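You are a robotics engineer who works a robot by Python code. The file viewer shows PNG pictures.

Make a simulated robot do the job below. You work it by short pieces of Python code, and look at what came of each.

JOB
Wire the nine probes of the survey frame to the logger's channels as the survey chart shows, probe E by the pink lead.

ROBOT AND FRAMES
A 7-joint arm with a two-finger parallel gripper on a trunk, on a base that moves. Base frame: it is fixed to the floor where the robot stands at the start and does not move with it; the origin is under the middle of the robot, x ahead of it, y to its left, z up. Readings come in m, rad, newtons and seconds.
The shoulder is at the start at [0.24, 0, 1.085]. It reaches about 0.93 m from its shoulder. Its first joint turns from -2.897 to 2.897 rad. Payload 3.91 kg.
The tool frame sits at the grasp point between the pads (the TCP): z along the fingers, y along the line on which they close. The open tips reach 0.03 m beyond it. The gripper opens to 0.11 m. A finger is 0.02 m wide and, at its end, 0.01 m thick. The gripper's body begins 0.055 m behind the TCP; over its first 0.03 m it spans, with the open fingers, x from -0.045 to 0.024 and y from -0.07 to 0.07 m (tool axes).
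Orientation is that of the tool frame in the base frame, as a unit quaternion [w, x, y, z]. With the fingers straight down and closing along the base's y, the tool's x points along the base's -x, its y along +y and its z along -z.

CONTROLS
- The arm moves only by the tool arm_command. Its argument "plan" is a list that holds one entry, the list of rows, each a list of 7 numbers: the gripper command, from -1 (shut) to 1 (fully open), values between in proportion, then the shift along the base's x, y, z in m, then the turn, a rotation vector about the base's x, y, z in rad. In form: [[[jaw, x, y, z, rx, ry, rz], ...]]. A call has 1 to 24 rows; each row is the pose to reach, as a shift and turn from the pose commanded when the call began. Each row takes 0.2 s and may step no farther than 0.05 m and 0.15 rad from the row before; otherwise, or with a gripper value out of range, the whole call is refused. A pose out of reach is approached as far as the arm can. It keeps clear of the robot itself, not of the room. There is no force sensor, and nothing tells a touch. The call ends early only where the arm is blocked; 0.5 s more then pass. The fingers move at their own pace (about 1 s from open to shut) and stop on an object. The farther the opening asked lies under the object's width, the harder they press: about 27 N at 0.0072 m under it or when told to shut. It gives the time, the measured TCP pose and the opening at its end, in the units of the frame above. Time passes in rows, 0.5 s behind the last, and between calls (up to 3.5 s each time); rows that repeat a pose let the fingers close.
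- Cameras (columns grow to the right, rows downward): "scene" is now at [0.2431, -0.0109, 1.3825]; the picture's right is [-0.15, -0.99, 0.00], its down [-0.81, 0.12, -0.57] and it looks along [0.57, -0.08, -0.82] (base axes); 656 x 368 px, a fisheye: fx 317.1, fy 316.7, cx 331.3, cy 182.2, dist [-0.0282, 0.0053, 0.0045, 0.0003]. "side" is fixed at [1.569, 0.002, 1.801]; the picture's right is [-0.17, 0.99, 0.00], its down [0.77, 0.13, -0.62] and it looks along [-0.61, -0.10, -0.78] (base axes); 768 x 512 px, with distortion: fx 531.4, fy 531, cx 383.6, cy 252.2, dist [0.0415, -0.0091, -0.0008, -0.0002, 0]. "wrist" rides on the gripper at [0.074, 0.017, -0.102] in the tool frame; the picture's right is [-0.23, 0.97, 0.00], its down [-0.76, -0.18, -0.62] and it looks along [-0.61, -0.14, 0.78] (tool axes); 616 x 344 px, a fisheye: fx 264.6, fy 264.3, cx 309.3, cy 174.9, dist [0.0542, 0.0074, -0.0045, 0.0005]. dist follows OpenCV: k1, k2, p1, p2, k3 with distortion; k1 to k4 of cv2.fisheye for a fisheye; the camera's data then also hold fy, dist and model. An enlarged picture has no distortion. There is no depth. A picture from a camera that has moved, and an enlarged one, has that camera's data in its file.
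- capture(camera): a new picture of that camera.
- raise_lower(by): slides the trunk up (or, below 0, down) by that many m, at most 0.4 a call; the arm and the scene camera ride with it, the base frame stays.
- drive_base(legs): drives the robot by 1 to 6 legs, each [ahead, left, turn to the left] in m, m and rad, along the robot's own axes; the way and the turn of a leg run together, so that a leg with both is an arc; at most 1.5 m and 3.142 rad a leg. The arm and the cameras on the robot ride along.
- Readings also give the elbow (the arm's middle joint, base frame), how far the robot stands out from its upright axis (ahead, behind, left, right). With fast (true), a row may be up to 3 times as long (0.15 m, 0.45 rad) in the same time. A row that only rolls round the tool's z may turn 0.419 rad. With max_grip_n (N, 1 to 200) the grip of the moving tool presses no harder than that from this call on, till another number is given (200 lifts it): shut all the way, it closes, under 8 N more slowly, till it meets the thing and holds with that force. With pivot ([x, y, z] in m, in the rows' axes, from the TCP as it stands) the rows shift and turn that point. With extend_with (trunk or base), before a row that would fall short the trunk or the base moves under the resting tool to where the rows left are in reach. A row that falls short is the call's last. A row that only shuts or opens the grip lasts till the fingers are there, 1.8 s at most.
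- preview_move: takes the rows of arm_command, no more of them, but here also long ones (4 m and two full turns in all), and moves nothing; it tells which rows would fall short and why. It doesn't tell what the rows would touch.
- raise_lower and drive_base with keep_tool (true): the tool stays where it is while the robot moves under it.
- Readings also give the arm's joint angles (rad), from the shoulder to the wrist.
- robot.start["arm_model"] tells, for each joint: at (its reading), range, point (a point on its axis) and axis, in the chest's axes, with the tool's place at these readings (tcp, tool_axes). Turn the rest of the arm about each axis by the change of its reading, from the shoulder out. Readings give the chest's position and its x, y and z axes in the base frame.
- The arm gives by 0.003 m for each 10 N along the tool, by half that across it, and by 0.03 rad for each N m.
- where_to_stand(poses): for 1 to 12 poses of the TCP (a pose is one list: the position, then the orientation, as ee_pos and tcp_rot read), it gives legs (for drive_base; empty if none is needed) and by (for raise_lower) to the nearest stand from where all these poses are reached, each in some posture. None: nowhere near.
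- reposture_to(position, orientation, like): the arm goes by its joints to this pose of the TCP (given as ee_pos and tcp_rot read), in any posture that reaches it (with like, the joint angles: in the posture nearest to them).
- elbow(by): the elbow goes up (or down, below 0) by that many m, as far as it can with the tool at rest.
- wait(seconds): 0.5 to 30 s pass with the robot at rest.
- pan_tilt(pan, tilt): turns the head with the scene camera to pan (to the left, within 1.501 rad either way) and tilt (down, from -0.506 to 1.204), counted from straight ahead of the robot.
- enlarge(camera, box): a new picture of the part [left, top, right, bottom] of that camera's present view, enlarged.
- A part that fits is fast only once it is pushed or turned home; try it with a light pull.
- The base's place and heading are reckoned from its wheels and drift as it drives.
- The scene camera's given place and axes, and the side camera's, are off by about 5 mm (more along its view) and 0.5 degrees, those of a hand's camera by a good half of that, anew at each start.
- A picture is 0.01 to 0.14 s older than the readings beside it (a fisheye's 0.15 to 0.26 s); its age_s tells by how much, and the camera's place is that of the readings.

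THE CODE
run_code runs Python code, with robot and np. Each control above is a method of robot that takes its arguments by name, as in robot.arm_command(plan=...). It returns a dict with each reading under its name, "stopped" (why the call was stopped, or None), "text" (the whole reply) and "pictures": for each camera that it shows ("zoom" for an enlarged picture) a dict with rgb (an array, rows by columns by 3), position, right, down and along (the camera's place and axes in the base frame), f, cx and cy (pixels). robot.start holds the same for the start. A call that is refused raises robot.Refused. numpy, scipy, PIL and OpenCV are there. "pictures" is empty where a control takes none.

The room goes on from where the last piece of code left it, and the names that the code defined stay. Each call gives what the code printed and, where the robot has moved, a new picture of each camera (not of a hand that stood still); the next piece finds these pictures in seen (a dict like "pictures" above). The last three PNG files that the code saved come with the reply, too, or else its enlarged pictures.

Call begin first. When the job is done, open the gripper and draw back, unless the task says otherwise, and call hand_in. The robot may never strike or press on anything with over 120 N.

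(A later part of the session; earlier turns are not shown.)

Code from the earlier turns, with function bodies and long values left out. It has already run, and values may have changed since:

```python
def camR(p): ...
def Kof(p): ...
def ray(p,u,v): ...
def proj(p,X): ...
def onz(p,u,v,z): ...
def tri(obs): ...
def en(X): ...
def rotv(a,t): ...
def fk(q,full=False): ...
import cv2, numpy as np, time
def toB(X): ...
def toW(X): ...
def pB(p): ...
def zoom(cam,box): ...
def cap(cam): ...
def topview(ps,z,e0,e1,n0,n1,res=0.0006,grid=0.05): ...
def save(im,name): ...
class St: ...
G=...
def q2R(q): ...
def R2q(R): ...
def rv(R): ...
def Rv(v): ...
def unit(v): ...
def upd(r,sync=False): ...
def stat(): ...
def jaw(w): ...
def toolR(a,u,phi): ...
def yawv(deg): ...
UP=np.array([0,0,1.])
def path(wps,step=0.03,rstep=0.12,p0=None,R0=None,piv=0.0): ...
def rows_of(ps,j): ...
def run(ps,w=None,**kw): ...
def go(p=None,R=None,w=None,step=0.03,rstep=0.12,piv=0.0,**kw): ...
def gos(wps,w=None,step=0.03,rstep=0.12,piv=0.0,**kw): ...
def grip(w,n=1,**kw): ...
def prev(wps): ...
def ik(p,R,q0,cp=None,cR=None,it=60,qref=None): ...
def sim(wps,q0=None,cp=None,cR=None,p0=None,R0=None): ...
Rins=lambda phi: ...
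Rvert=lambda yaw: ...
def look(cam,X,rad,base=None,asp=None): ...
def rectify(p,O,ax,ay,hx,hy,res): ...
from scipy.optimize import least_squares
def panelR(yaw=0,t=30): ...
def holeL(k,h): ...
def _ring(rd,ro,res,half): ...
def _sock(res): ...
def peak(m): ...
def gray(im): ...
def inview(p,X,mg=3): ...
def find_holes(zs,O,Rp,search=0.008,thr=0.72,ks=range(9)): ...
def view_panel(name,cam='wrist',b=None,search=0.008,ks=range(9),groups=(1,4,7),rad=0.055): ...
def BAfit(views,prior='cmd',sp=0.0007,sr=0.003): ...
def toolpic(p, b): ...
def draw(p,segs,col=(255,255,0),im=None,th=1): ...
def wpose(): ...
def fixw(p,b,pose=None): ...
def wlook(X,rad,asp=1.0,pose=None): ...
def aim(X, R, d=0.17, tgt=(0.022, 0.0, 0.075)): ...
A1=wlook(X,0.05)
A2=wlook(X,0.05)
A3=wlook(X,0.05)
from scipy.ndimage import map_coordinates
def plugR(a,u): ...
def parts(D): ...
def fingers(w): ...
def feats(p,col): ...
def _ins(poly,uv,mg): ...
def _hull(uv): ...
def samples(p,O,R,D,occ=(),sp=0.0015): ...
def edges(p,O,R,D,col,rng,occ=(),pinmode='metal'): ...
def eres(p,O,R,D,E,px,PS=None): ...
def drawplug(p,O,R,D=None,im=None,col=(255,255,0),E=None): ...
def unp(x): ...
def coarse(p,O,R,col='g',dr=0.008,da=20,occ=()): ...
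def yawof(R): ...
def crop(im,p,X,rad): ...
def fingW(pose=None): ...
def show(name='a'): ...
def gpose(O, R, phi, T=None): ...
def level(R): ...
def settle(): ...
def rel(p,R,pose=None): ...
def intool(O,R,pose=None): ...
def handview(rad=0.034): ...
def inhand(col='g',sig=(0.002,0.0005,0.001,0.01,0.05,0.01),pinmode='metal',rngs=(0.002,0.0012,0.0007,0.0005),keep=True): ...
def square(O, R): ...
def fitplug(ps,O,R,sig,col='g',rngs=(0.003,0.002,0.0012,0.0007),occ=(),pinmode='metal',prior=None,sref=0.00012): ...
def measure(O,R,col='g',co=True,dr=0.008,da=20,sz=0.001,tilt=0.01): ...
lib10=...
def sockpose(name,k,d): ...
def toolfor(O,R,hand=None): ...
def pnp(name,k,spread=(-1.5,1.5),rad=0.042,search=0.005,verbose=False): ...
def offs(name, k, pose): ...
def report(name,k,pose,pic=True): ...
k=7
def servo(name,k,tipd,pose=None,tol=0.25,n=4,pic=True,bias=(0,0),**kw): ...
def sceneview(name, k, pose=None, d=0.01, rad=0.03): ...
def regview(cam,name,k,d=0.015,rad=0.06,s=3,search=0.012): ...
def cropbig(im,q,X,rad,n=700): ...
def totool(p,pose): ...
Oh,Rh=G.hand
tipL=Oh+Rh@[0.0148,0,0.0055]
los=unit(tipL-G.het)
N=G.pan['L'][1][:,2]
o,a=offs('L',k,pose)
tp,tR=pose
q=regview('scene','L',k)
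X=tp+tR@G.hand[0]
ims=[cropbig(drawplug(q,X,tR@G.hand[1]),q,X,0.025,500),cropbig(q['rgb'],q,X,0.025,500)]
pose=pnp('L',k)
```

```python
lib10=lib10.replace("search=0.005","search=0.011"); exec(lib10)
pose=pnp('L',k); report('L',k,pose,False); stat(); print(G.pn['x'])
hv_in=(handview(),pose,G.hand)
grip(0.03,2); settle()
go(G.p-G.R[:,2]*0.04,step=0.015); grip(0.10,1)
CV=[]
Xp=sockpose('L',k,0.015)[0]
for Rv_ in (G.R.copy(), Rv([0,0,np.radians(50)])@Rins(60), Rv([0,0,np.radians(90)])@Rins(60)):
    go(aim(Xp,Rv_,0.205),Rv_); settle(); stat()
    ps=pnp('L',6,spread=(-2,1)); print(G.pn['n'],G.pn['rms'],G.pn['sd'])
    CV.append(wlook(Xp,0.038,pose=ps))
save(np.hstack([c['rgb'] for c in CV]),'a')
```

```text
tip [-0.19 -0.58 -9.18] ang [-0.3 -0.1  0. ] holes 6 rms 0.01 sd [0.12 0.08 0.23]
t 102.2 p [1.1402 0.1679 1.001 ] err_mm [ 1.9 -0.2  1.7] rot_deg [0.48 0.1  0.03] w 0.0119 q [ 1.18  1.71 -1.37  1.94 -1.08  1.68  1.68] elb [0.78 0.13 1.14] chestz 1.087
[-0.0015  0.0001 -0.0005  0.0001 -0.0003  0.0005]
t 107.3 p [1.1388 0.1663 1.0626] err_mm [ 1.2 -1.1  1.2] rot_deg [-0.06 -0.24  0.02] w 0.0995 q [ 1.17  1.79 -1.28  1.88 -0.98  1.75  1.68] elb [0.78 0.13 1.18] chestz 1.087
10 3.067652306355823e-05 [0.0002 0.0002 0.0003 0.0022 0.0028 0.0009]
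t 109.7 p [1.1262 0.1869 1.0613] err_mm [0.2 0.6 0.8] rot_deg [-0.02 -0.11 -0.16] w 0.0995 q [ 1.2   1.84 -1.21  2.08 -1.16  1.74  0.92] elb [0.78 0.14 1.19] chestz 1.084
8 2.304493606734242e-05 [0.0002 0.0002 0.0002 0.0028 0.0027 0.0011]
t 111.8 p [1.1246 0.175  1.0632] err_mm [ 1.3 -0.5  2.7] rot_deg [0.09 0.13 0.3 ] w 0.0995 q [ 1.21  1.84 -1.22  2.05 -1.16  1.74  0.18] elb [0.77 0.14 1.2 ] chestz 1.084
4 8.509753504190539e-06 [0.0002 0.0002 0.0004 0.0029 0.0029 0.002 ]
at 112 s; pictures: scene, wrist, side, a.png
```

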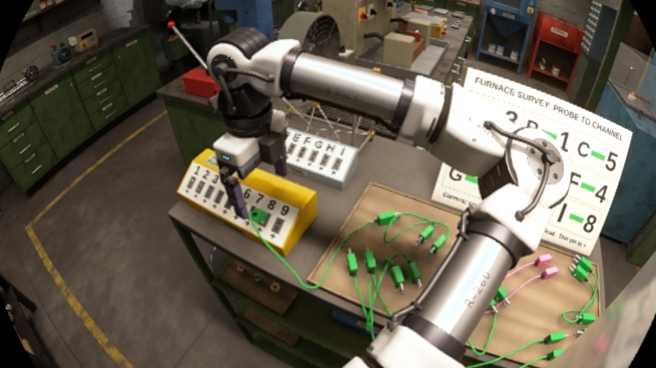

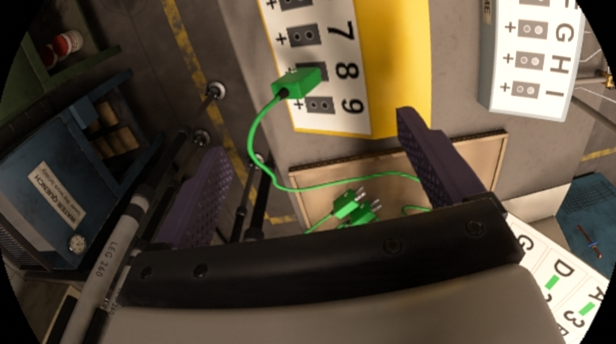

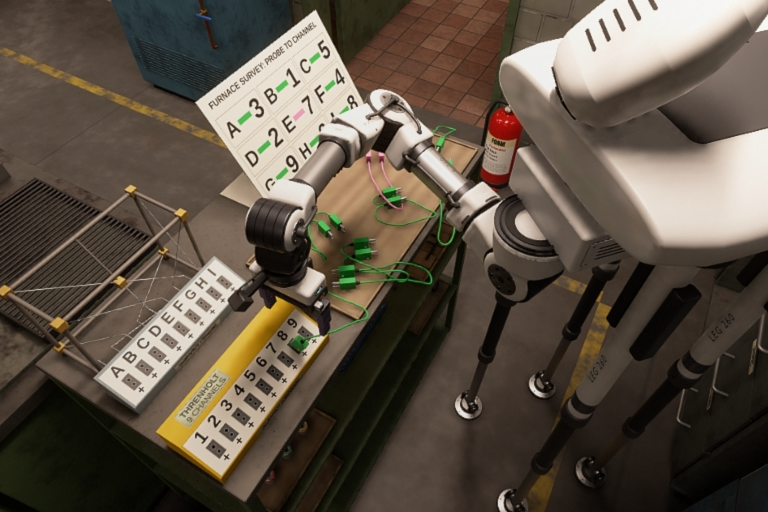

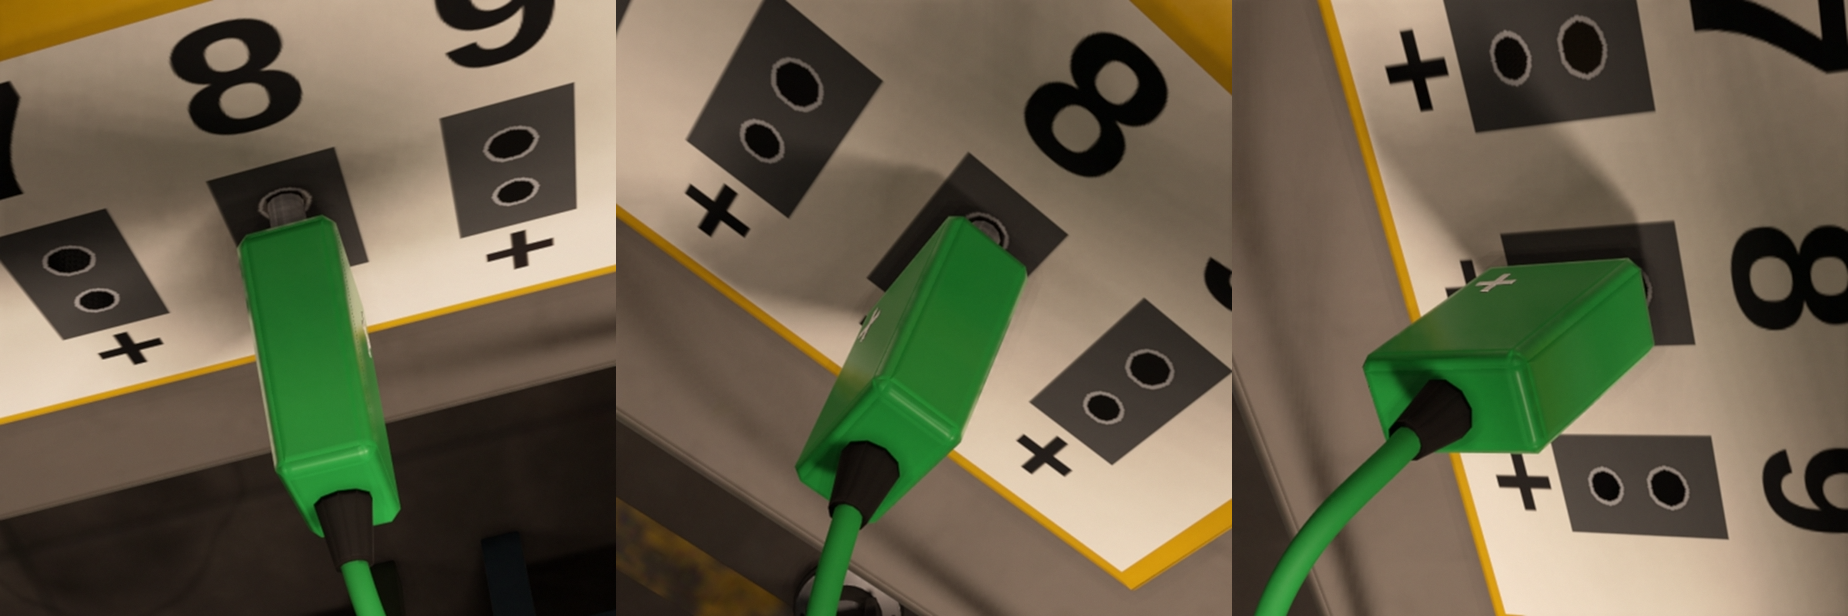

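```python
lib12 = r'''
_edges0=edges if not getattr(edges,'refined',False) else _edges0
def edges(p,O,R,D,col,rng,occ=(),pinmode='metal'):
    E,px=_edges0(p,O,R,D,col,rng,occ,pinmode)
    if '_sm' not in p: p['_sm']=cv2.GaussianBlur(p['rgb'].astype(np.float32),(0,0),0.7)
    im=p['_sm']; N=max(2.0,0.00035*px); s=np.arange(-N,N+0.01,0.25); out=[]
    for i,a,b,t,nr,uv,n in E:
        if len(a):
            tg=np.stack([-nr[:,1],nr[:,0]],1); g=0
            for c in range(3):
                d=0
                for o in (-2,0,2):
                    A=uv[:,None]+(s[None,:,None]+0.75)*nr[:,None]+o*tg[:,None]; B=A-1.5*nr[:,None]
                    d=d+map_coordinates(im[...,c],[A[...,1],A[...,0]],order=3,prefilter=False,mode='nearest')-map_coordinates(im[...,c],[B[...,1],B[...,0]],order=3,prefilter=False,mode='nearest')
                g=g+d*d
            j=g.argmax(1); ok=(j>0)&(j<len(s)-1); uv=uv+s[j][:,None]*nr
            a,b,t,nr,uv=a[ok],b[ok],t[ok],nr[ok],uv[ok]
        out.append((i,a,b,t,nr,uv,n))
    return out,px
edges.refined=True
'''
exec(lib12)
qs=regview('scene','L',k,s=2)
VW=CV+[qs]
S_,Rs_=sockpose('L',k,0.0056); c0=S_+Rs_@[-0.016,0,0]
Dp=np.array([0.033,0.013,0.025,0.015,0.0022,0.0018,0.0013])
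def unp(x):
    D=Dp+np.r_[x[:3],0,0,0,x[3]]; R=Rs_@Rv(x[7:10]); O=S_+Rs_@x[4:7]; vs=[]
    for i,p in enumerate(VW):
        q=dict(p); d=x[10+6*i:16+6*i]; Q=Rv(d[3:]); c=S_; q['position']=c+Q@(p['position']-c)+d[:3]; q['right'],q['down'],q['along']=(Q@camR(p)).T; vs.append(q)
    return D,O,R,vs
x=np.zeros(10+6*len(VW))
for p in VW: feats(p,'g')
for rng in (0.003,0.002,0.0012,0.0008,0.0006):
    D,O,R,vs=unp(x); EE=[edges(p,O,R,D,'g',rng) for p in vs]; EE=[([e_ for e_ in E if e_[0]==0],px) for E,px in EE]
    def f(x):
        D,O,R,vs=unp(x); PS=parts(D); out=[eres(p,O,R,D,*EE[i],PS)/(0.00008 if i<3 else 0.00015) for i,p in enumerate(vs)]
        out.append(x[10:]/np.tile([.0002]*3+[.003]*3,len(VW))); out.append(x[3:4]/0.0004); return np.concatenate(out)
    s=least_squares(f,x,loss='soft_l1',x_scale=0.001); x=s.x; print(rng,len(s.fun),np.median(abs(s.fun)),unp(x)[0]*1e3,x[4:7]*1e3,x[7:10]*57.3)
print(x[10:].reshape(-1,6)*1e3)
D,O,R,vs=unp(x)
save(np.hstack([cropbig(drawplug(p,O,R,D,E=E[0]),p,c0,0.026,420) for p,E in zip(vs,EE)]),'a')
```

```text
scene reg [(4, 1), (8, 0), (8, 1)] [-0.5318  0.6791 -0.7345] [0.1304 0.0796 0.1237]
0.003 263 0.4921083264095368 [33.2097 12.8185 24.5805 15.      2.2     1.8     1.398 ] [-0.525   0.0848  0.049 ] [0.0605 0.4395 0.1147]
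0.002 255 0.48689906906386754 [33.1293 12.7764 24.5577 15.      2.2     1.8     1.3426] [-0.6475  0.1234  0.0381] [0.0851 0.7744 0.1273]
0.0012 249 0.44669414197327323 [33.0859 12.7598 24.557  15.      2.2     1.8     1.3127] [-0.5825  0.0328 -0.0268] [0.0968 0.6123 0.1567]
0.0008 246 0.3852100621124757 [33.1149 12.7923 24.5747 15.      2.2     1.8     1.3456] [-0.5774  0.0123 -0.0036] [0.1    0.5776 0.1139]
0.0006 246 0.3871011766225642 [33.096  12.7832 24.5749 15.      2.2     1.8     1.3288] [-0.609   0.0148 -0.0062] [0.1134 0.6972 0.1166]
[[ 0.1772 -0.0422  0.0432  0.0499  4.0745  2.4789]
 [-0.118  -0.0564  0.0651 -2.1049  0.8304 -0.442 ]
 [-0.1132 -0.0584 -0.0362 -1.3189 -1.3383 -1.4764]
 [ 0.0717  0.2325 -0.0729 10.3159 -2.6689 -0.1413]]
at 112 s; pictures: a.png
```

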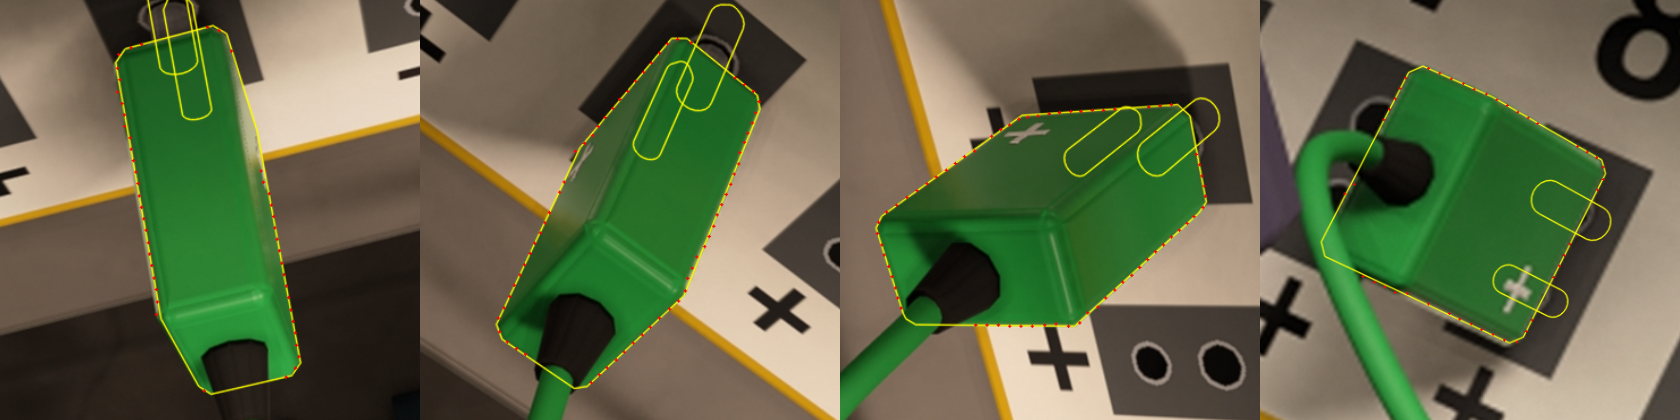

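```python
G.dim=np.array([0.0331,0.01278,0.02457,0.015,0.00215,0.00175,0.00133])
Opark,Rpark=O,R
yaw0=np.radians([-54.4,-54.6]); O0=[np.array([0.9686,0.1525,0.927]),np.array([0.943,0.1344,0.927])]
VW=[A1,A2,A3]
def unp(x):
    D=G.dim+np.r_[0,0,0,x[3:6],0]; pl=[(O0[j]+[x[7+3*j],x[8+3*j],x[13]],plugR(yawv(np.degrees(yaw0[j]+x[9+3*j])),UP)) for j in (0,1)]
    vs=[]
    for i,p in enumerate(VW):
        q=dict(p); d=x[14+6*i:20+6*i]; Q=Rv(d[3:]); c=np.array([0.955,0.15,0.93]); q['position']=c+Q@(p['position']-c)+d[:3]; q['right'],q['down'],q['along']=(Q@camR(p)).T; vs.append(q)
    return D,pl,vs
x=np.zeros(32); x[13]=0.002
for rng in (0.003,0.002,0.0012,0.0008,0.0006):
    D,pl,vs=unp(x); EE=[[edges(p,O,R,D,'g',rng,occ=([pl[1][0]+parts(D)[0]@pl[1][1].T] if (j==0 and i==2) else [])) for j,(O,R) in enumerate(pl)] for i,p in enumerate(vs)]
    def f(x):
        D,pl,vs=unp(x); PS=parts(D); out=[eres(p,O,R,D,*EE[i][j],PS)/0.0001 for i,p in enumerate(vs) for j,(O,R) in enumerate(pl)]
        out.append(x[14:]/np.tile([.001]*3+[.005]*3,3)); out.append(x[[0,1,2,6]]/0.0003); return np.concatenate(out)
    s=least_squares(f,x,loss='soft_l1',x_scale=0.001); x=s.x; print(rng,len(s.fun),np.median(abs(s.fun)),unp(x)[0]*1e3,unp(x)[1][0][0])
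print(x[14:].reshape(3,6)*1e3)
G.dim=unp(x)[0]
Ot,Rt_=intool(Opark,Rpark,hv_in[1]); print('true hand',Ot*1e3,Rt_, 'est',hv_in[2][0]*1e3, 'first', G.hand0[0]*1e3)
print('centre y',(Ot+Rt_@[-0.0165,0,0])*1e3)
save(cropbig(drawplug(hv_in[0],Ot,Rt_),hv_in[0],Ot,0.03,600),'a')
```

```text
0.003 401 0.6995530896985112 [33.1    12.78   24.57   15.0241  2.247   1.7843  1.33  ] [0.97   0.1535 0.9264]
0.002 402 0.6769702502984277 [33.1    12.78   24.57   15.023   2.228   1.7712  1.33  ] [0.97   0.1535 0.9263]
0.0012 399 0.695719817605627 [33.1    12.78   24.57   15.0211  2.2377  1.7699  1.33  ] [0.97   0.1535 0.9262]
0.0008 398 0.6837844492120408 [33.1    12.78   24.57   15.0239  2.2328  1.7692  1.33  ] [0.97   0.1535 0.9262]
0.0006 390 0.6858475222131948 [33.1    12.78   24.57   15.0421  2.2198  1.7772  1.33  ] [0.97   0.1536 0.9262]
[[  0.7276  -0.5652   0.3184  16.869  -13.448   -3.4096]
 [ -0.625    0.3055   0.3826   5.9727 -12.59     1.7896]
 [ -0.0584   0.204   -0.8804  -6.9941   8.7778   1.1574]]
true hand [ 8.1041 -0.3353 41.3241] [[ 0.7116 -0.0045  0.7026]
 [-0.005  -1.     -0.0013]
 [ 0.7026 -0.0026 -0.7116]] est [ 8.1697 -0.5257 42.0998] first [ 9.5922 -0.0467 38.0702]
centre y [-3.6367 -0.2531 29.7311]
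at 112 s; pictures: a.png
```

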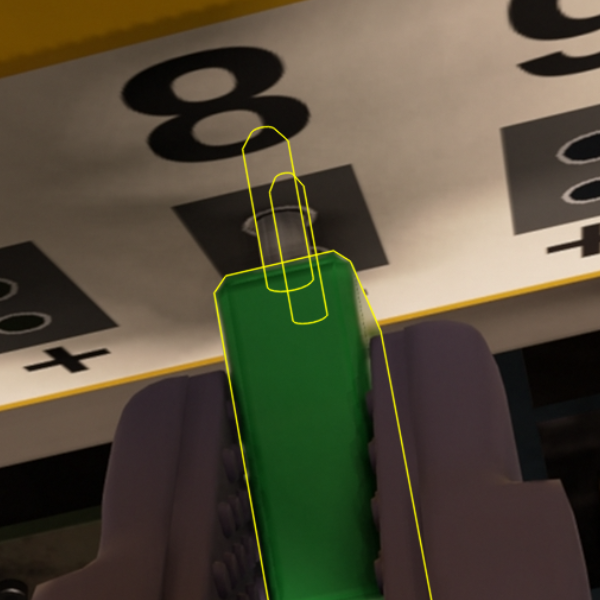

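```python
G.het=G.het+[0,0.00027,0]
lib13 = r'''
ZC=0.9263
def flat0(O,R): return np.array([O[0],O[1],ZC]),level(R)
def hover(O,R,phi=45,back=0.065,via=(),w=0.04,**kw):
    p,Rt=gpose(O,R,phi); H=p-Rt[:,2]*back
    gos(list(via)+[(H+[0,0,0.03],Rt),(H,Rt)],w=w,**kw); settle()
def pick(O,R,phi=45,col='g',side=0.0,wo=0.0185,T=None,lift=0.035,dr=0.008,da=20,minfrac=0.55):
    O,R,I=measure(*flat0(O,R),col,dr=dr,da=da,sz=0.0007)
    if I['good']<minfrac*I['tot']: show(); raise RuntimeError('poor fit')
    if T is None: T=np.array([-0.013,side,-0.0025])
    O,R=flat0(O,R); p,Rt=gpose(O,R,phi,T)
    go(*rel(p-Rt[:,2]*0.035,Rt),w=wo); grip(wo,2); settle()
    O,R,I=measure(O,R,col,dr=0.003,da=4,sz=0.0007)
    if I['good']<minfrac*I['tot']: show(); raise RuntimeError('poor fit')
    O,R=flat0(O,R); p,Rt=gpose(O,R,phi,T)
    go(*rel(p,Rt),step=0.012); settle(); stat()
    O,R,I=measure(O,R,col,co=False,sz=0.0007)
    Oh,Rh=intool(O,R); print('before grip',Oh*1e3); G.hand=square(Oh,Rh); G.hand_prior=G.hand
    grip(0.0,2,max_grip_n=25)
    go(G.p+[0,0,lift],step=0.012); settle()
    inhand(col,sig=(0.002,0.00015,0.001,0.005,0.02,0.005))
    return O,R
def push(name,k,to,step=0.002):
    # push along the socket's axis until the pin tips would be `to` below the face
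    pose=G.pose; o,a=offs(name,k,pose); N=G.pan[name][1][:,2]
    go(G.p-N*(to+o[2]*1e-3),step=step); settle(); G.pose=pnp(name,k); o,a=report(name,k,G.pose,False); return o
'''
exec(lib13)
Ob=np.array([0.935,0.030,ZC]); Rb=plugR(yawv(-136),UP)
hover(Ob,Rb,via=[(G.p+[0,0,0.05],None),([1.08,0.12,1.11],Rvert(-70))])
pick(Ob,Rb); show()
```

```text
plug [0.9351 0.0292 0.9259] yaw -135.8 coarse 0.80 good 53 / 79 tilt [-0.1 -0.2]
plug [0.935  0.0279 0.9264] yaw -135.5 coarse 0.76 good 37 / 70 tilt [ 0.1 -0.1]
Traceback (most recent call last):
  File "code37", line 33, in <module>
    pick(Ob,Rb); show()
    ~~~~^^^^^^^
RuntimeError: poor fit
at 120 s; pictures: scene, wrist, side, a.png
```

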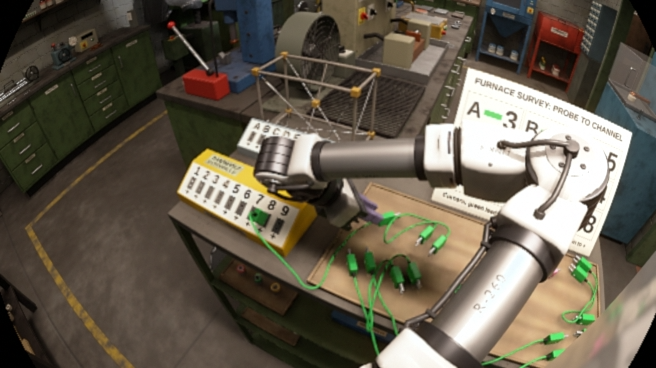

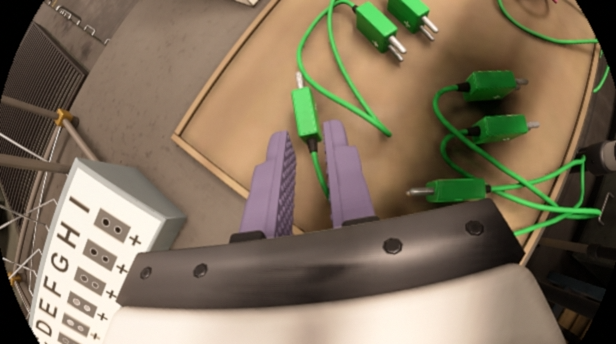

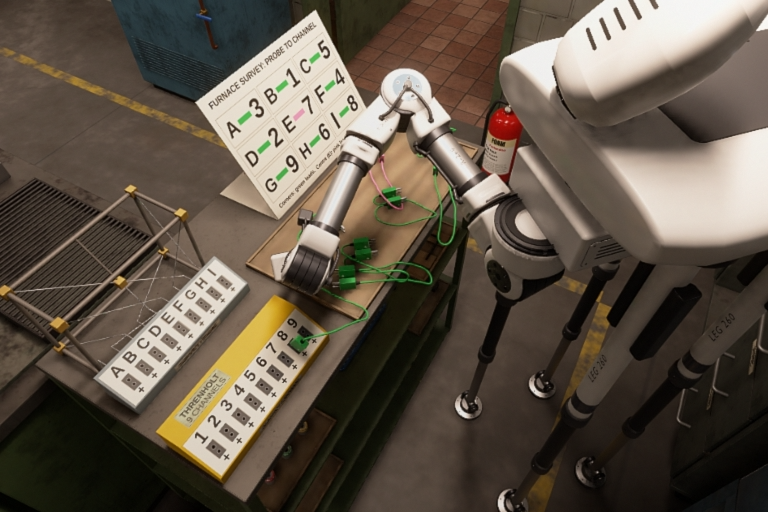

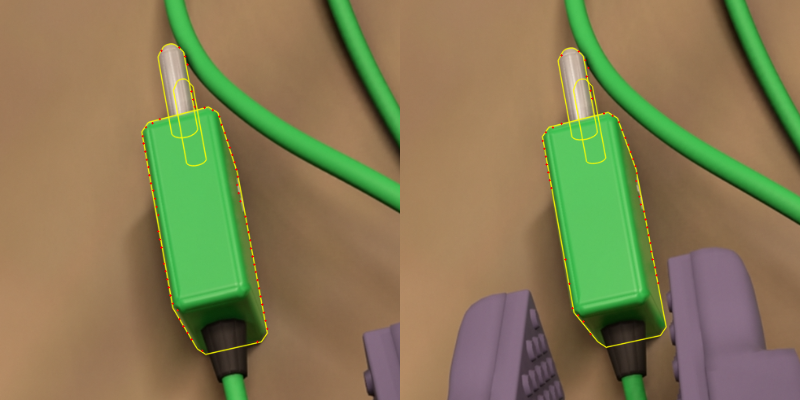

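```python
lib12=lib12.replace("s=np.arange(-N,N+0.01,0.25)","s=np.arange(-1.9*N,N+0.01,0.25)"); exec(lib12)
lib13=lib13.replace("minfrac=0.55","minfrac=0.45"); exec(lib13)
pick(np.array([0.935,0.028,ZC]),plugR(yawv(-135.5),UP),T=np.array([-0.016,0,-0.0025]),dr=0.003,da=4); show()
```

```text
plug [0.9348 0.0278 0.9258] yaw -135.5 coarse 0.78 good 33 / 71 tilt [ 0.4 -0.2]
plug [0.9348 0.0278 0.9259] yaw -135.4 coarse 0.77 good 33 / 68 tilt [ 0.3 -0.3]
t 123.4 p [0.9635 0.0553 0.9482] err_mm [2.9 2.8 3.2] rot_deg [0.03 0.07 0.05] w 0.0186 q [ 1.37  1.95 -1.74  2.25 -1.86  1.83  2.46] elb [0.73 0.17 1.21] chestz 1.085
plug [0.9347 0.0288 0.9259] yaw -135.6 coarse 0.00 good 21 / 50 tilt [0.3 0. ]
before grip [11.5359  1.3064 40.864 ]
in hand [11.284   0.1115 40.8535] phi 45.2 d [-0.19 -0.04 -0.13 -0.24  0.15 -0.26] sd [0.24 0.11 0.55 0.24 0.62 0.19] good 19 / 34 w 0.0121
at 126 s; pictures: scene, wrist, side, a.png
```

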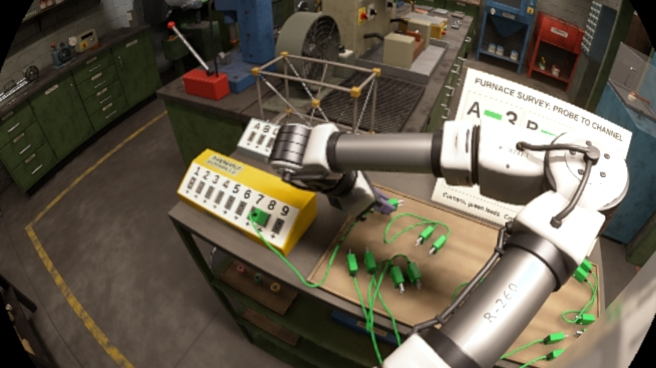

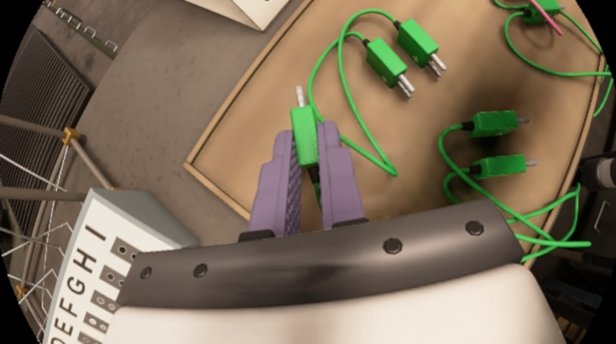

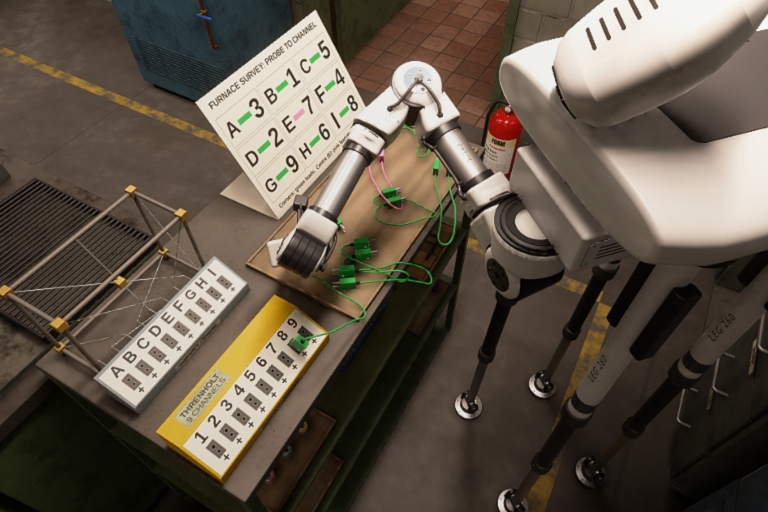

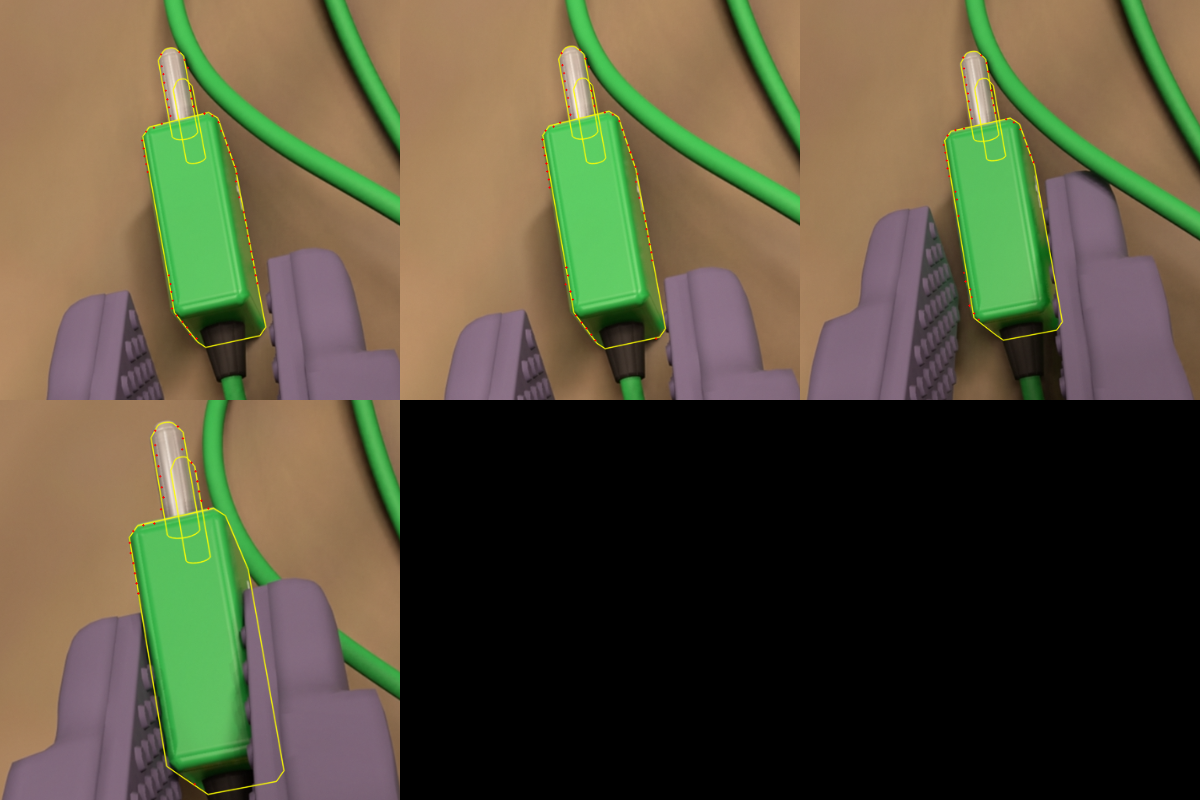

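```python
lib12 = r'''
_edges0=edges if not getattr(edges,'refined',False) else _edges0
def edges(p,O,R,D,col,rng,occ=(),pinmode='metal'):
    E,px=_edges0(p,O,R,D,col,rng,occ,pinmode)
    if '_rt'+col not in p:
        im=cv2.GaussianBlur(p['rgb'].astype(np.float32),(0,0),0.7); R_,G_,B_=im[...,0],im[...,1],im[...,2]
        p['_rt'+col]=((G_-0.5*(R_+B_))/(R_+G_+B_+20) if col=='g' else (0.5*(R_+B_)-G_)/(R_+G_+B_+20), B_/(R_+G_+B_+20), np.log(R_+G_+B_+25))
    F=p['_rt'+col]; N=max(3.0,0.0006*px); s=np.arange(-N,N+0.01,0.25); out=[]
    for i,a,b,t,nr,uv,n in E:
        if len(a) and (i==0 or pinmode=='metal'):
            tg=np.stack([-nr[:,1],nr[:,0]],1); v=0
            for o in (-2,0,2):
                A=uv[:,None]+s[None,:,None]*nr[:,None]+o*tg[:,None]; v=v+map_coordinates(F[min(i,1)],[A[...,1],A[...,0]],order=1,mode='nearest')/3
            hi=v[:,:4].mean(1,keepdims=True); lo=v[:,-4:].mean(1,keepdims=True); ok=(hi-lo)[:,0]>(0.04 if i==0 else 0.015)
            fr=np.clip((v-lo)/(hi-lo+1e-9),0,1).mean(1); uv=uv+((2*fr-1)*N)[:,None]*nr
            a,b,t,nr,uv=a[ok],b[ok],t[ok],nr[ok],uv[ok]
        out.append((i,a,b,t,nr,uv,n))
    return out,px
edges.refined=True
'''
exec(lib12)
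G.hand=G.hand_prior; inhand(sig=(0.002,0.00015,0.001,0.005,0.02,0.005))
k=0
p,Rt=toolfor(*sockpose('L',k,0.030))
W=[(G.p+[0,0,0.06],None),(np.array([1.08,0.15,1.10]),Rv(0.6*rv(Rt@G.R.T))@G.R),([1.2,0.21,1.10],Rt),(p+[0,0.01,0.04],Rt),(p,Rt)]
gos(W,step=0.025,rstep=0.1); settle(); stat()
G.pose=pnp('L',k,spread=(1,3)); report('L',k,G.pose,False)
G.pose=servo('L',k,0.003,G.pose,n=3,tol=0.45,spread=(1,3))
def scenecheck(name,k,rad=0.022,n=400):
    tp,tR=G.pose; q=regview('scene',name,k); X=tp+tR@G.hand[0]
    G.ims+= [cropbig(drawplug(q,X,tR@G.hand[1]),q,X,rad,n),cropbig(q['rgb'],q,X,rad,n)]
scenecheck('L',k); show()
```

```text
in hand [11.4449  0.1229 40.8397] phi 44.4 d [-0.08 -0.11 -0.25 -0.06 -0.72 -0.05] sd [0.22 0.11 0.51 0.24 0.72 0.18] good 26 / 32 w 0.0121
t 132.7 p [1.3504 0.1829 1.0249] err_mm [0.6 1.2 2.8] rot_deg [-0.13 -0.18  0.23] w 0.0121 q [ 0.57  1.76 -1.44  1.35 -1.14  1.71  1.69] elb [0.99 0.14 1.16] chestz 1.084
tip [-0.02  0.14 17.02] ang [0.1 0.1 0. ] holes 10 rms 0.04 sd [0.13 0.09 0.3 ]
tip [ 0.05 -0.65  2.61] ang [0.  0.1 0. ] holes 9 rms 0.04 sd [0.14 0.08 0.33]
tip [-0.35  0.11  2.21] ang [0.  0.2 0. ] holes 9 rms 0.04 sd [0.15 0.08 0.33]
tip [-0.35  0.11  2.21] ang [0.  0.2 0. ] holes 9 rms 0.04 sd [0.15 0.08 0.33]
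scene reg [(1, 0), (1, 1), (2, 0), (2, 1)] [-0.8632  0.5155 -1.1919] [0.0014 0.0183 0.0223]
at 135 s; pictures: scene, wrist, side, a.png
```

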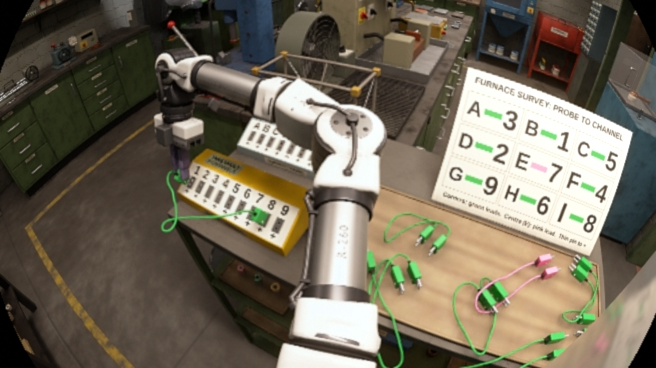

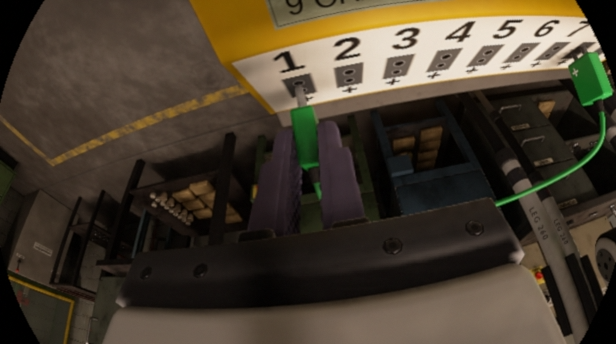

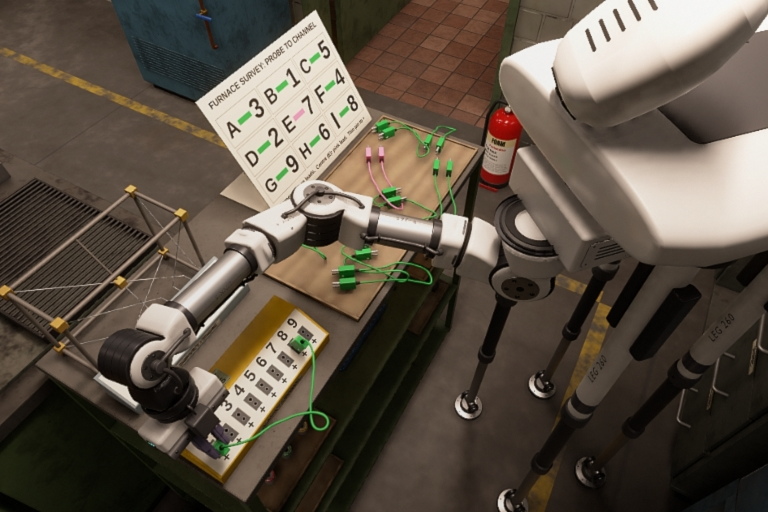

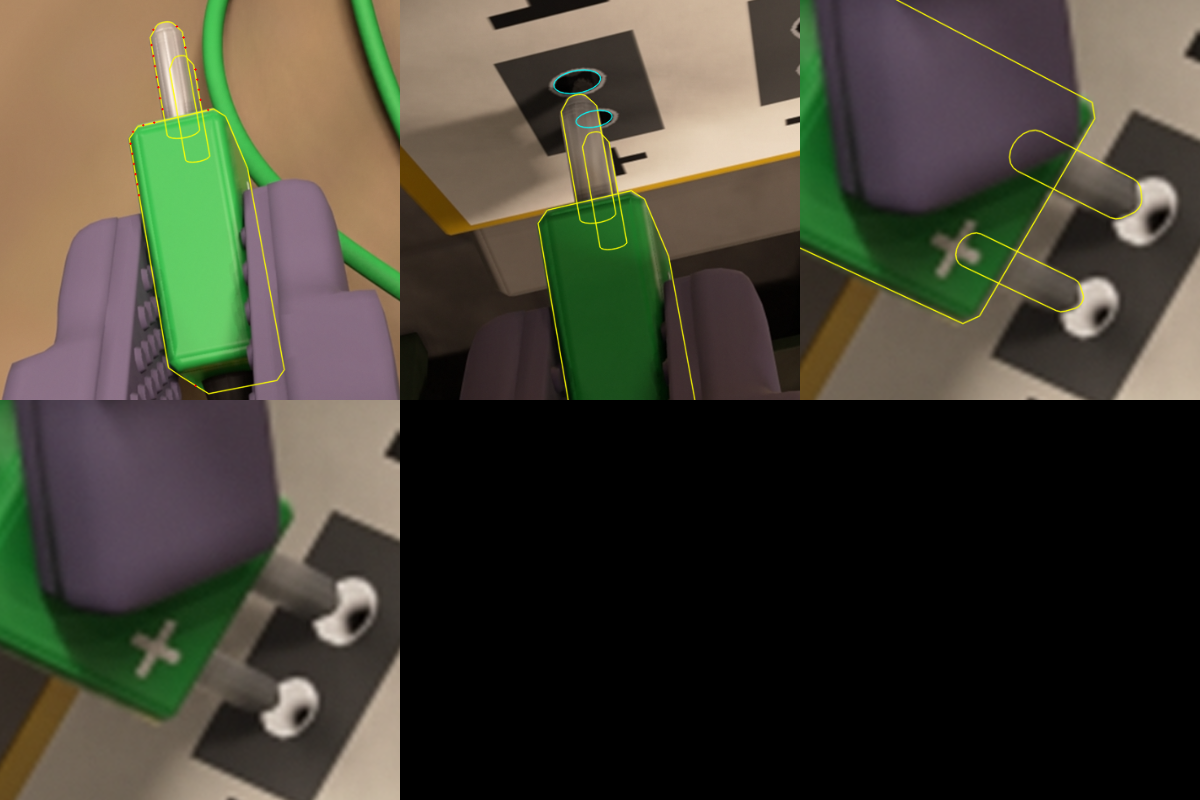

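```python
N=G.pan['L'][1][:,2]; p0=G.p.copy(); d0=offs('L',k,G.pose)[0][2]
for d in (0.006,0.012,0.016,0.018):
    go(p0-N*(d+d0*1e-3),step=0.002); settle(); G.pose=pnp('L',k,spread=(1,3)); print('cmd depth',d*1e3,end=' '); o,a=report('L',k,G.pose,d>=0.016); stat()
    if o[2]>-d*1e3+3.5: break
inhand(keep=False)
scenecheck('L',k); show()
```

```text
cmd depth 6.0 tip [ 0.14  0.39 -4.45] ang [-0.1 -0.   0.2] holes 8 rms 0.03 sd [0.19 0.09 0.39]
t 136.7 p [1.351  0.171  1.0064] err_mm [1.4 0.7 3. ] rot_deg [0.21 0.3  0.2 ] w 0.0121 q [ 0.57  1.73 -1.46  1.33 -1.16  1.7   1.65] elb [0.99 0.14 1.15] chestz 1.084
cmd depth 12.0 tip [ 0.05  0.64 -9.45] ang [-0.1 -0.2  0.1] holes 8 rms 0.04 sd [0.2  0.09 0.39]
t 138.0 p [1.351  0.1685 1.0008] err_mm [1.4 1.3 2.6] rot_deg [0.21 0.3  0.2 ] w 0.0121 q [ 0.57  1.73 -1.47  1.32 -1.17  1.7   1.65] elb [1.   0.14 1.15] chestz 1.084
cmd depth 16.0 tip [  0.1    0.12 -10.87] ang [-0.2  0.   0.1] holes 8 rms 0.04 sd [0.2  0.09 0.38]
t 139.1 p [1.3497 0.1677 0.9991] err_mm [0.2 2.5 4.4] rot_deg [0.33 0.05 0.33] w 0.0121 q [ 0.58  1.72 -1.47  1.32 -1.17  1.7   1.64] elb [1.   0.14 1.14] chestz 1.084
in hand [11.0043  0.1048 41.2615] phi 46.4 d [-0.01  0.09 -0.06 -0.13  1.99 -0.25] sd [0.29 0.18 0.75 0.42 1.48 0.42] good 14 / 33 w 0.0121
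scene reg [(1, 0), (1, 1), (2, 0), (2, 1)] [-0.8412  0.5216 -1.1904] [0.0065 0.0189 0.0299]
at 139 s; pictures: scene, wrist, side, a.png
```

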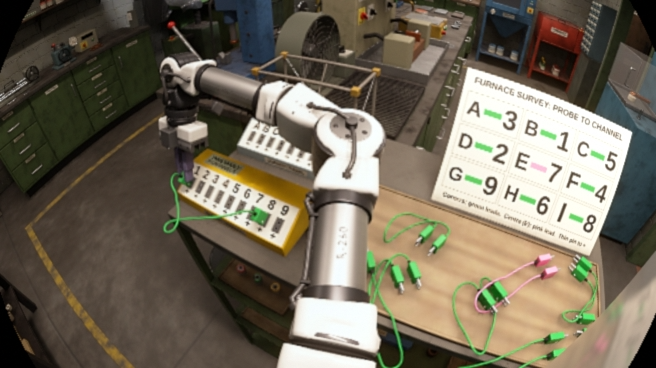

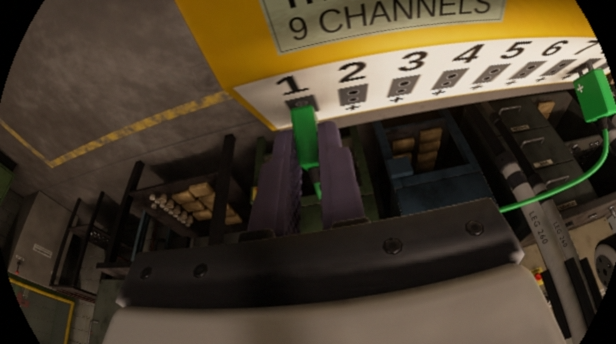

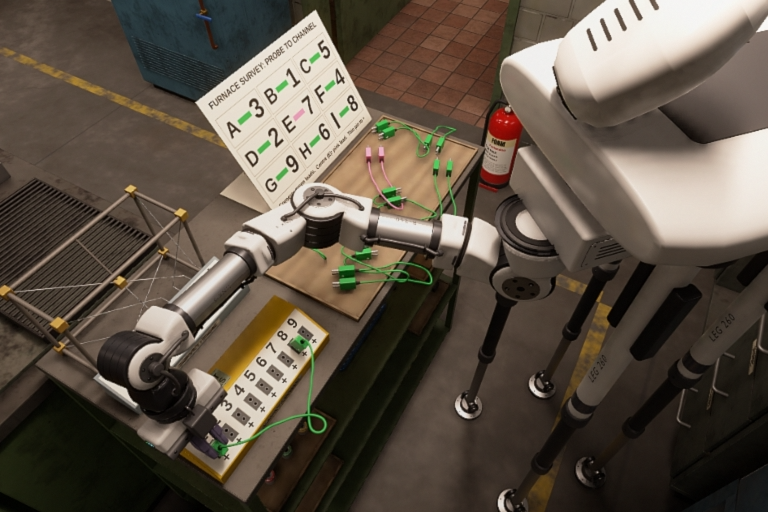

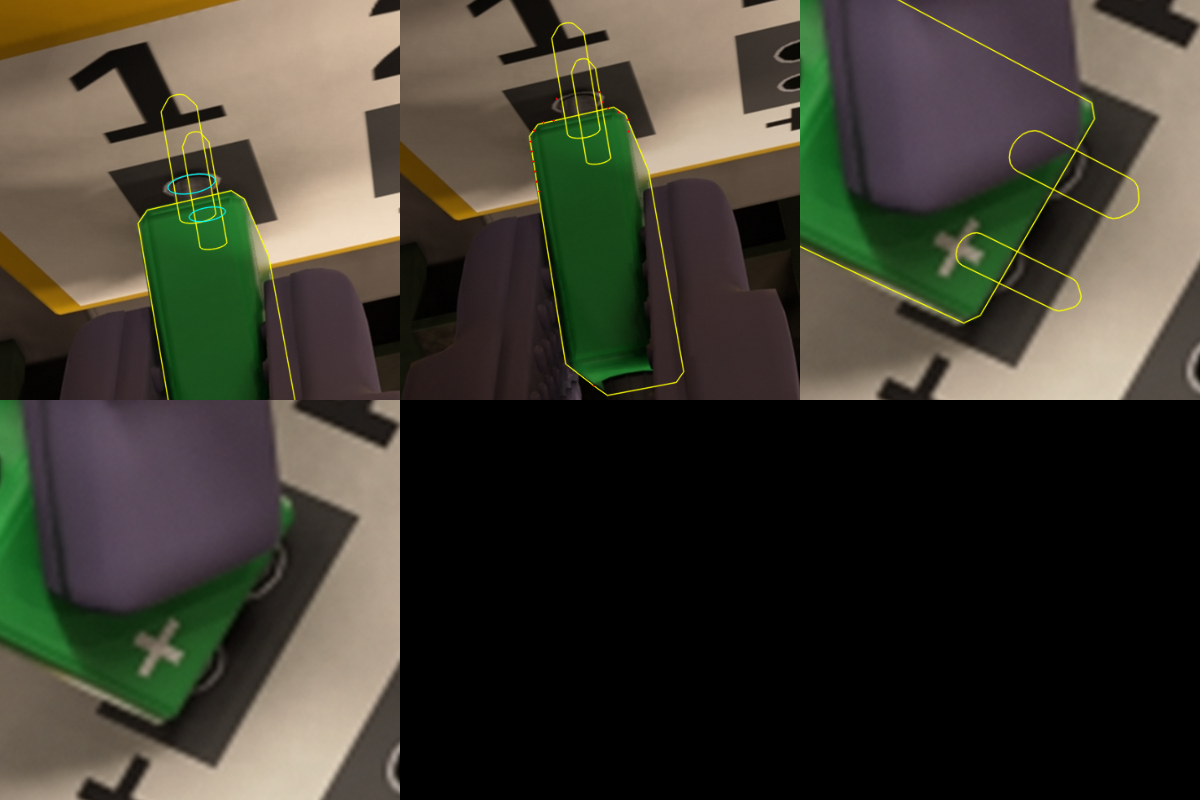

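```python
for d in (0.018,0.020,0.022):
    go(p0-N*(d+d0*1e-3),step=0.002); settle(); G.pose=pnp('L',k,spread=(1,3)); print('cmd depth',d*1e3,end=' '); o,a=report('L',k,G.pose,True); stat()
    if o[2]<-14.3: break
scenecheck('L',k); show()
```

```text
cmd depth 18.0 tip [  0.09   0.48 -13.78] ang [-0.2 -0.   0.2] holes 8 rms 0.04 sd [0.2  0.09 0.38]
t 140.3 p [1.3506 0.1657 0.9976] err_mm [1.  1.4 4.6] rot_deg [0.41 0.15 0.25] w 0.0121 q [ 0.57  1.72 -1.47  1.31 -1.17  1.7   1.64] elb [0.99 0.14 1.14] chestz 1.084
cmd depth 20.0 tip [  0.05   0.44 -15.04] ang [-0.2 -0.   0.2] holes 8 rms 0.04 sd [0.21 0.09 0.38]
t 141.3 p [1.3489 0.1654 0.9966] err_mm [-0.7  2.1  5.3] rot_deg [0.39 0.16 0.18] w 0.0121 q [ 0.57  1.72 -1.47  1.31 -1.17  1.7   1.63] elb [0.99 0.14 1.14] chestz 1.084
scene reg [(1, 0), (1, 1), (2, 0), (2, 1)] [-0.8989  0.4926 -1.2279] [0.0057 0.0168 0.0346]
at 141 s; pictures: scene, wrist, side, a.png
```

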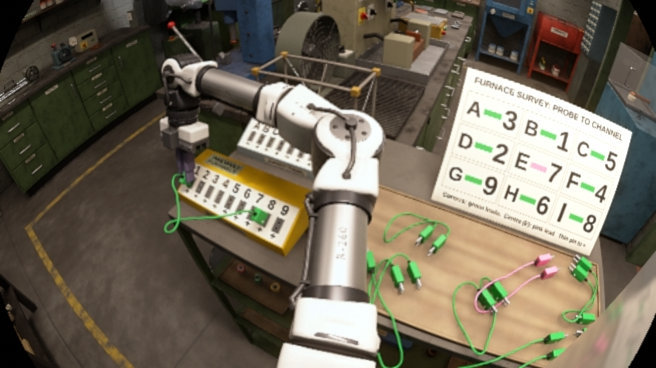

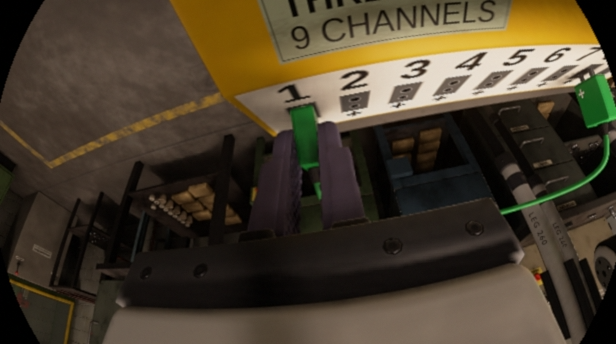

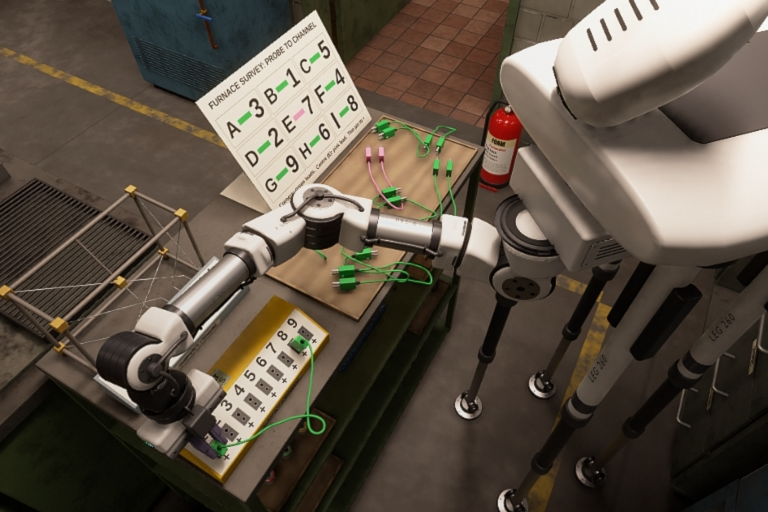

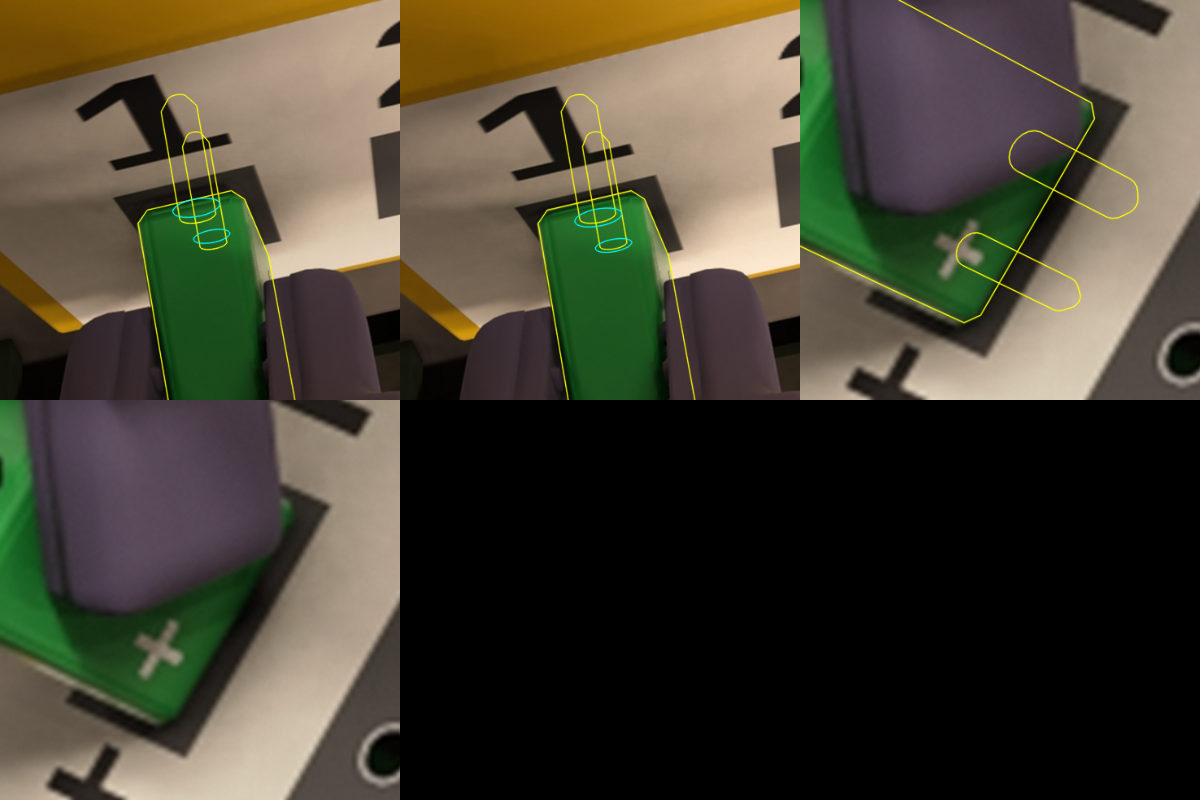

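```python
for d in (0.0215,0.015,0.0132):
    go(p0-N*(d+d0*1e-3),step=0.002); settle(); G.pose=pnp('L',k,spread=(1,3)); print('cmd depth',d*1e3,end=' '); o,a=report('L',k,G.pose,False); stat()
go(p0-N*(0.0155+d0*1e-3)); grip(0.0185,2); settle()
go(G.p-G.R[:,2]*0.04,step=0.012); settle()
def gapcheck(name,k,col='g',spread=(-1.5,1.5),d=0.001,pic=True):
    pose=pnp(name,k,spread=spread)
    if pose is None: return None
    O,R=sockpose(name,k,d); p=wlook(O+R@[-0.012,0,0],0.034,pose=pose)
    O1,R1,I=fitplug(p,O,R,(0.004,0.0002,0.0002,0.005,0.008,0.005),col,occ=fingW(pose),rngs=(0.004,0.002,0.0012,0.0007))
    g=d-I['x'][0]; print(name,k,'gap %.2f mm'%(g*1e3),'sd %.2f'%(I['sd'][0]*1e3),'good',I['good'],'/',I['tot'])
    if pic: G.ims.append(crop(drawplug(p,O1,R1,E=I['E'][0][0]),p,O+R@[-0.012,0,0],0.03))
    G.pose=pose; return O1,R1
gapcheck('L',k,spread=(1,3)); show()
```

```text
cmd depth 21.5 tip [  0.14   0.25 -15.18] ang [-0.2  0.   0.2] holes 4 rms 0.02 sd [0.32 0.18 0.53]
t 142.1 p [1.3488 0.1654 0.9966] err_mm [-0.7  2.9  6.6] rot_deg [0.39 0.13 0.43] w 0.0121 q [ 0.57  1.72 -1.47  1.31 -1.17  1.7   1.63] elb [0.99 0.14 1.14] chestz 1.084
cmd depth 15.0 tip [  0.06   0.5  -15.06] ang [-0.1 -0.1  0.1] holes 8 rms 0.04 sd [0.21 0.09 0.38]
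t 143.6 p [1.3489 0.1655 0.9966] err_mm [-0.6 -0.2  1. ] rot_deg [0.14 0.2  0.19] w 0.0121 q [ 0.58  1.72 -1.47  1.32 -1.17  1.69  1.64] elb [1.   0.14 1.14] chestz 1.084
cmd depth 13.2 tip [  0.08   0.43 -15.02] ang [-0.  -0.1  0. ] holes 8 rms 0.04 sd [0.21 0.09 0.38]
t 144.4 p [1.3489 0.1657 0.9966] err_mm [-0.7 -1.  -0.6] rot_deg [0.08 0.11 0.17] w 0.0121 q [ 0.58  1.72 -1.47  1.32 -1.17  1.69  1.64] elb [0.99 0.14 1.14] chestz 1.084
L 0 gap -0.12 mm sd 0.12 good 45 / 66
at 148 s; pictures: scene, wrist, side, a.png
```

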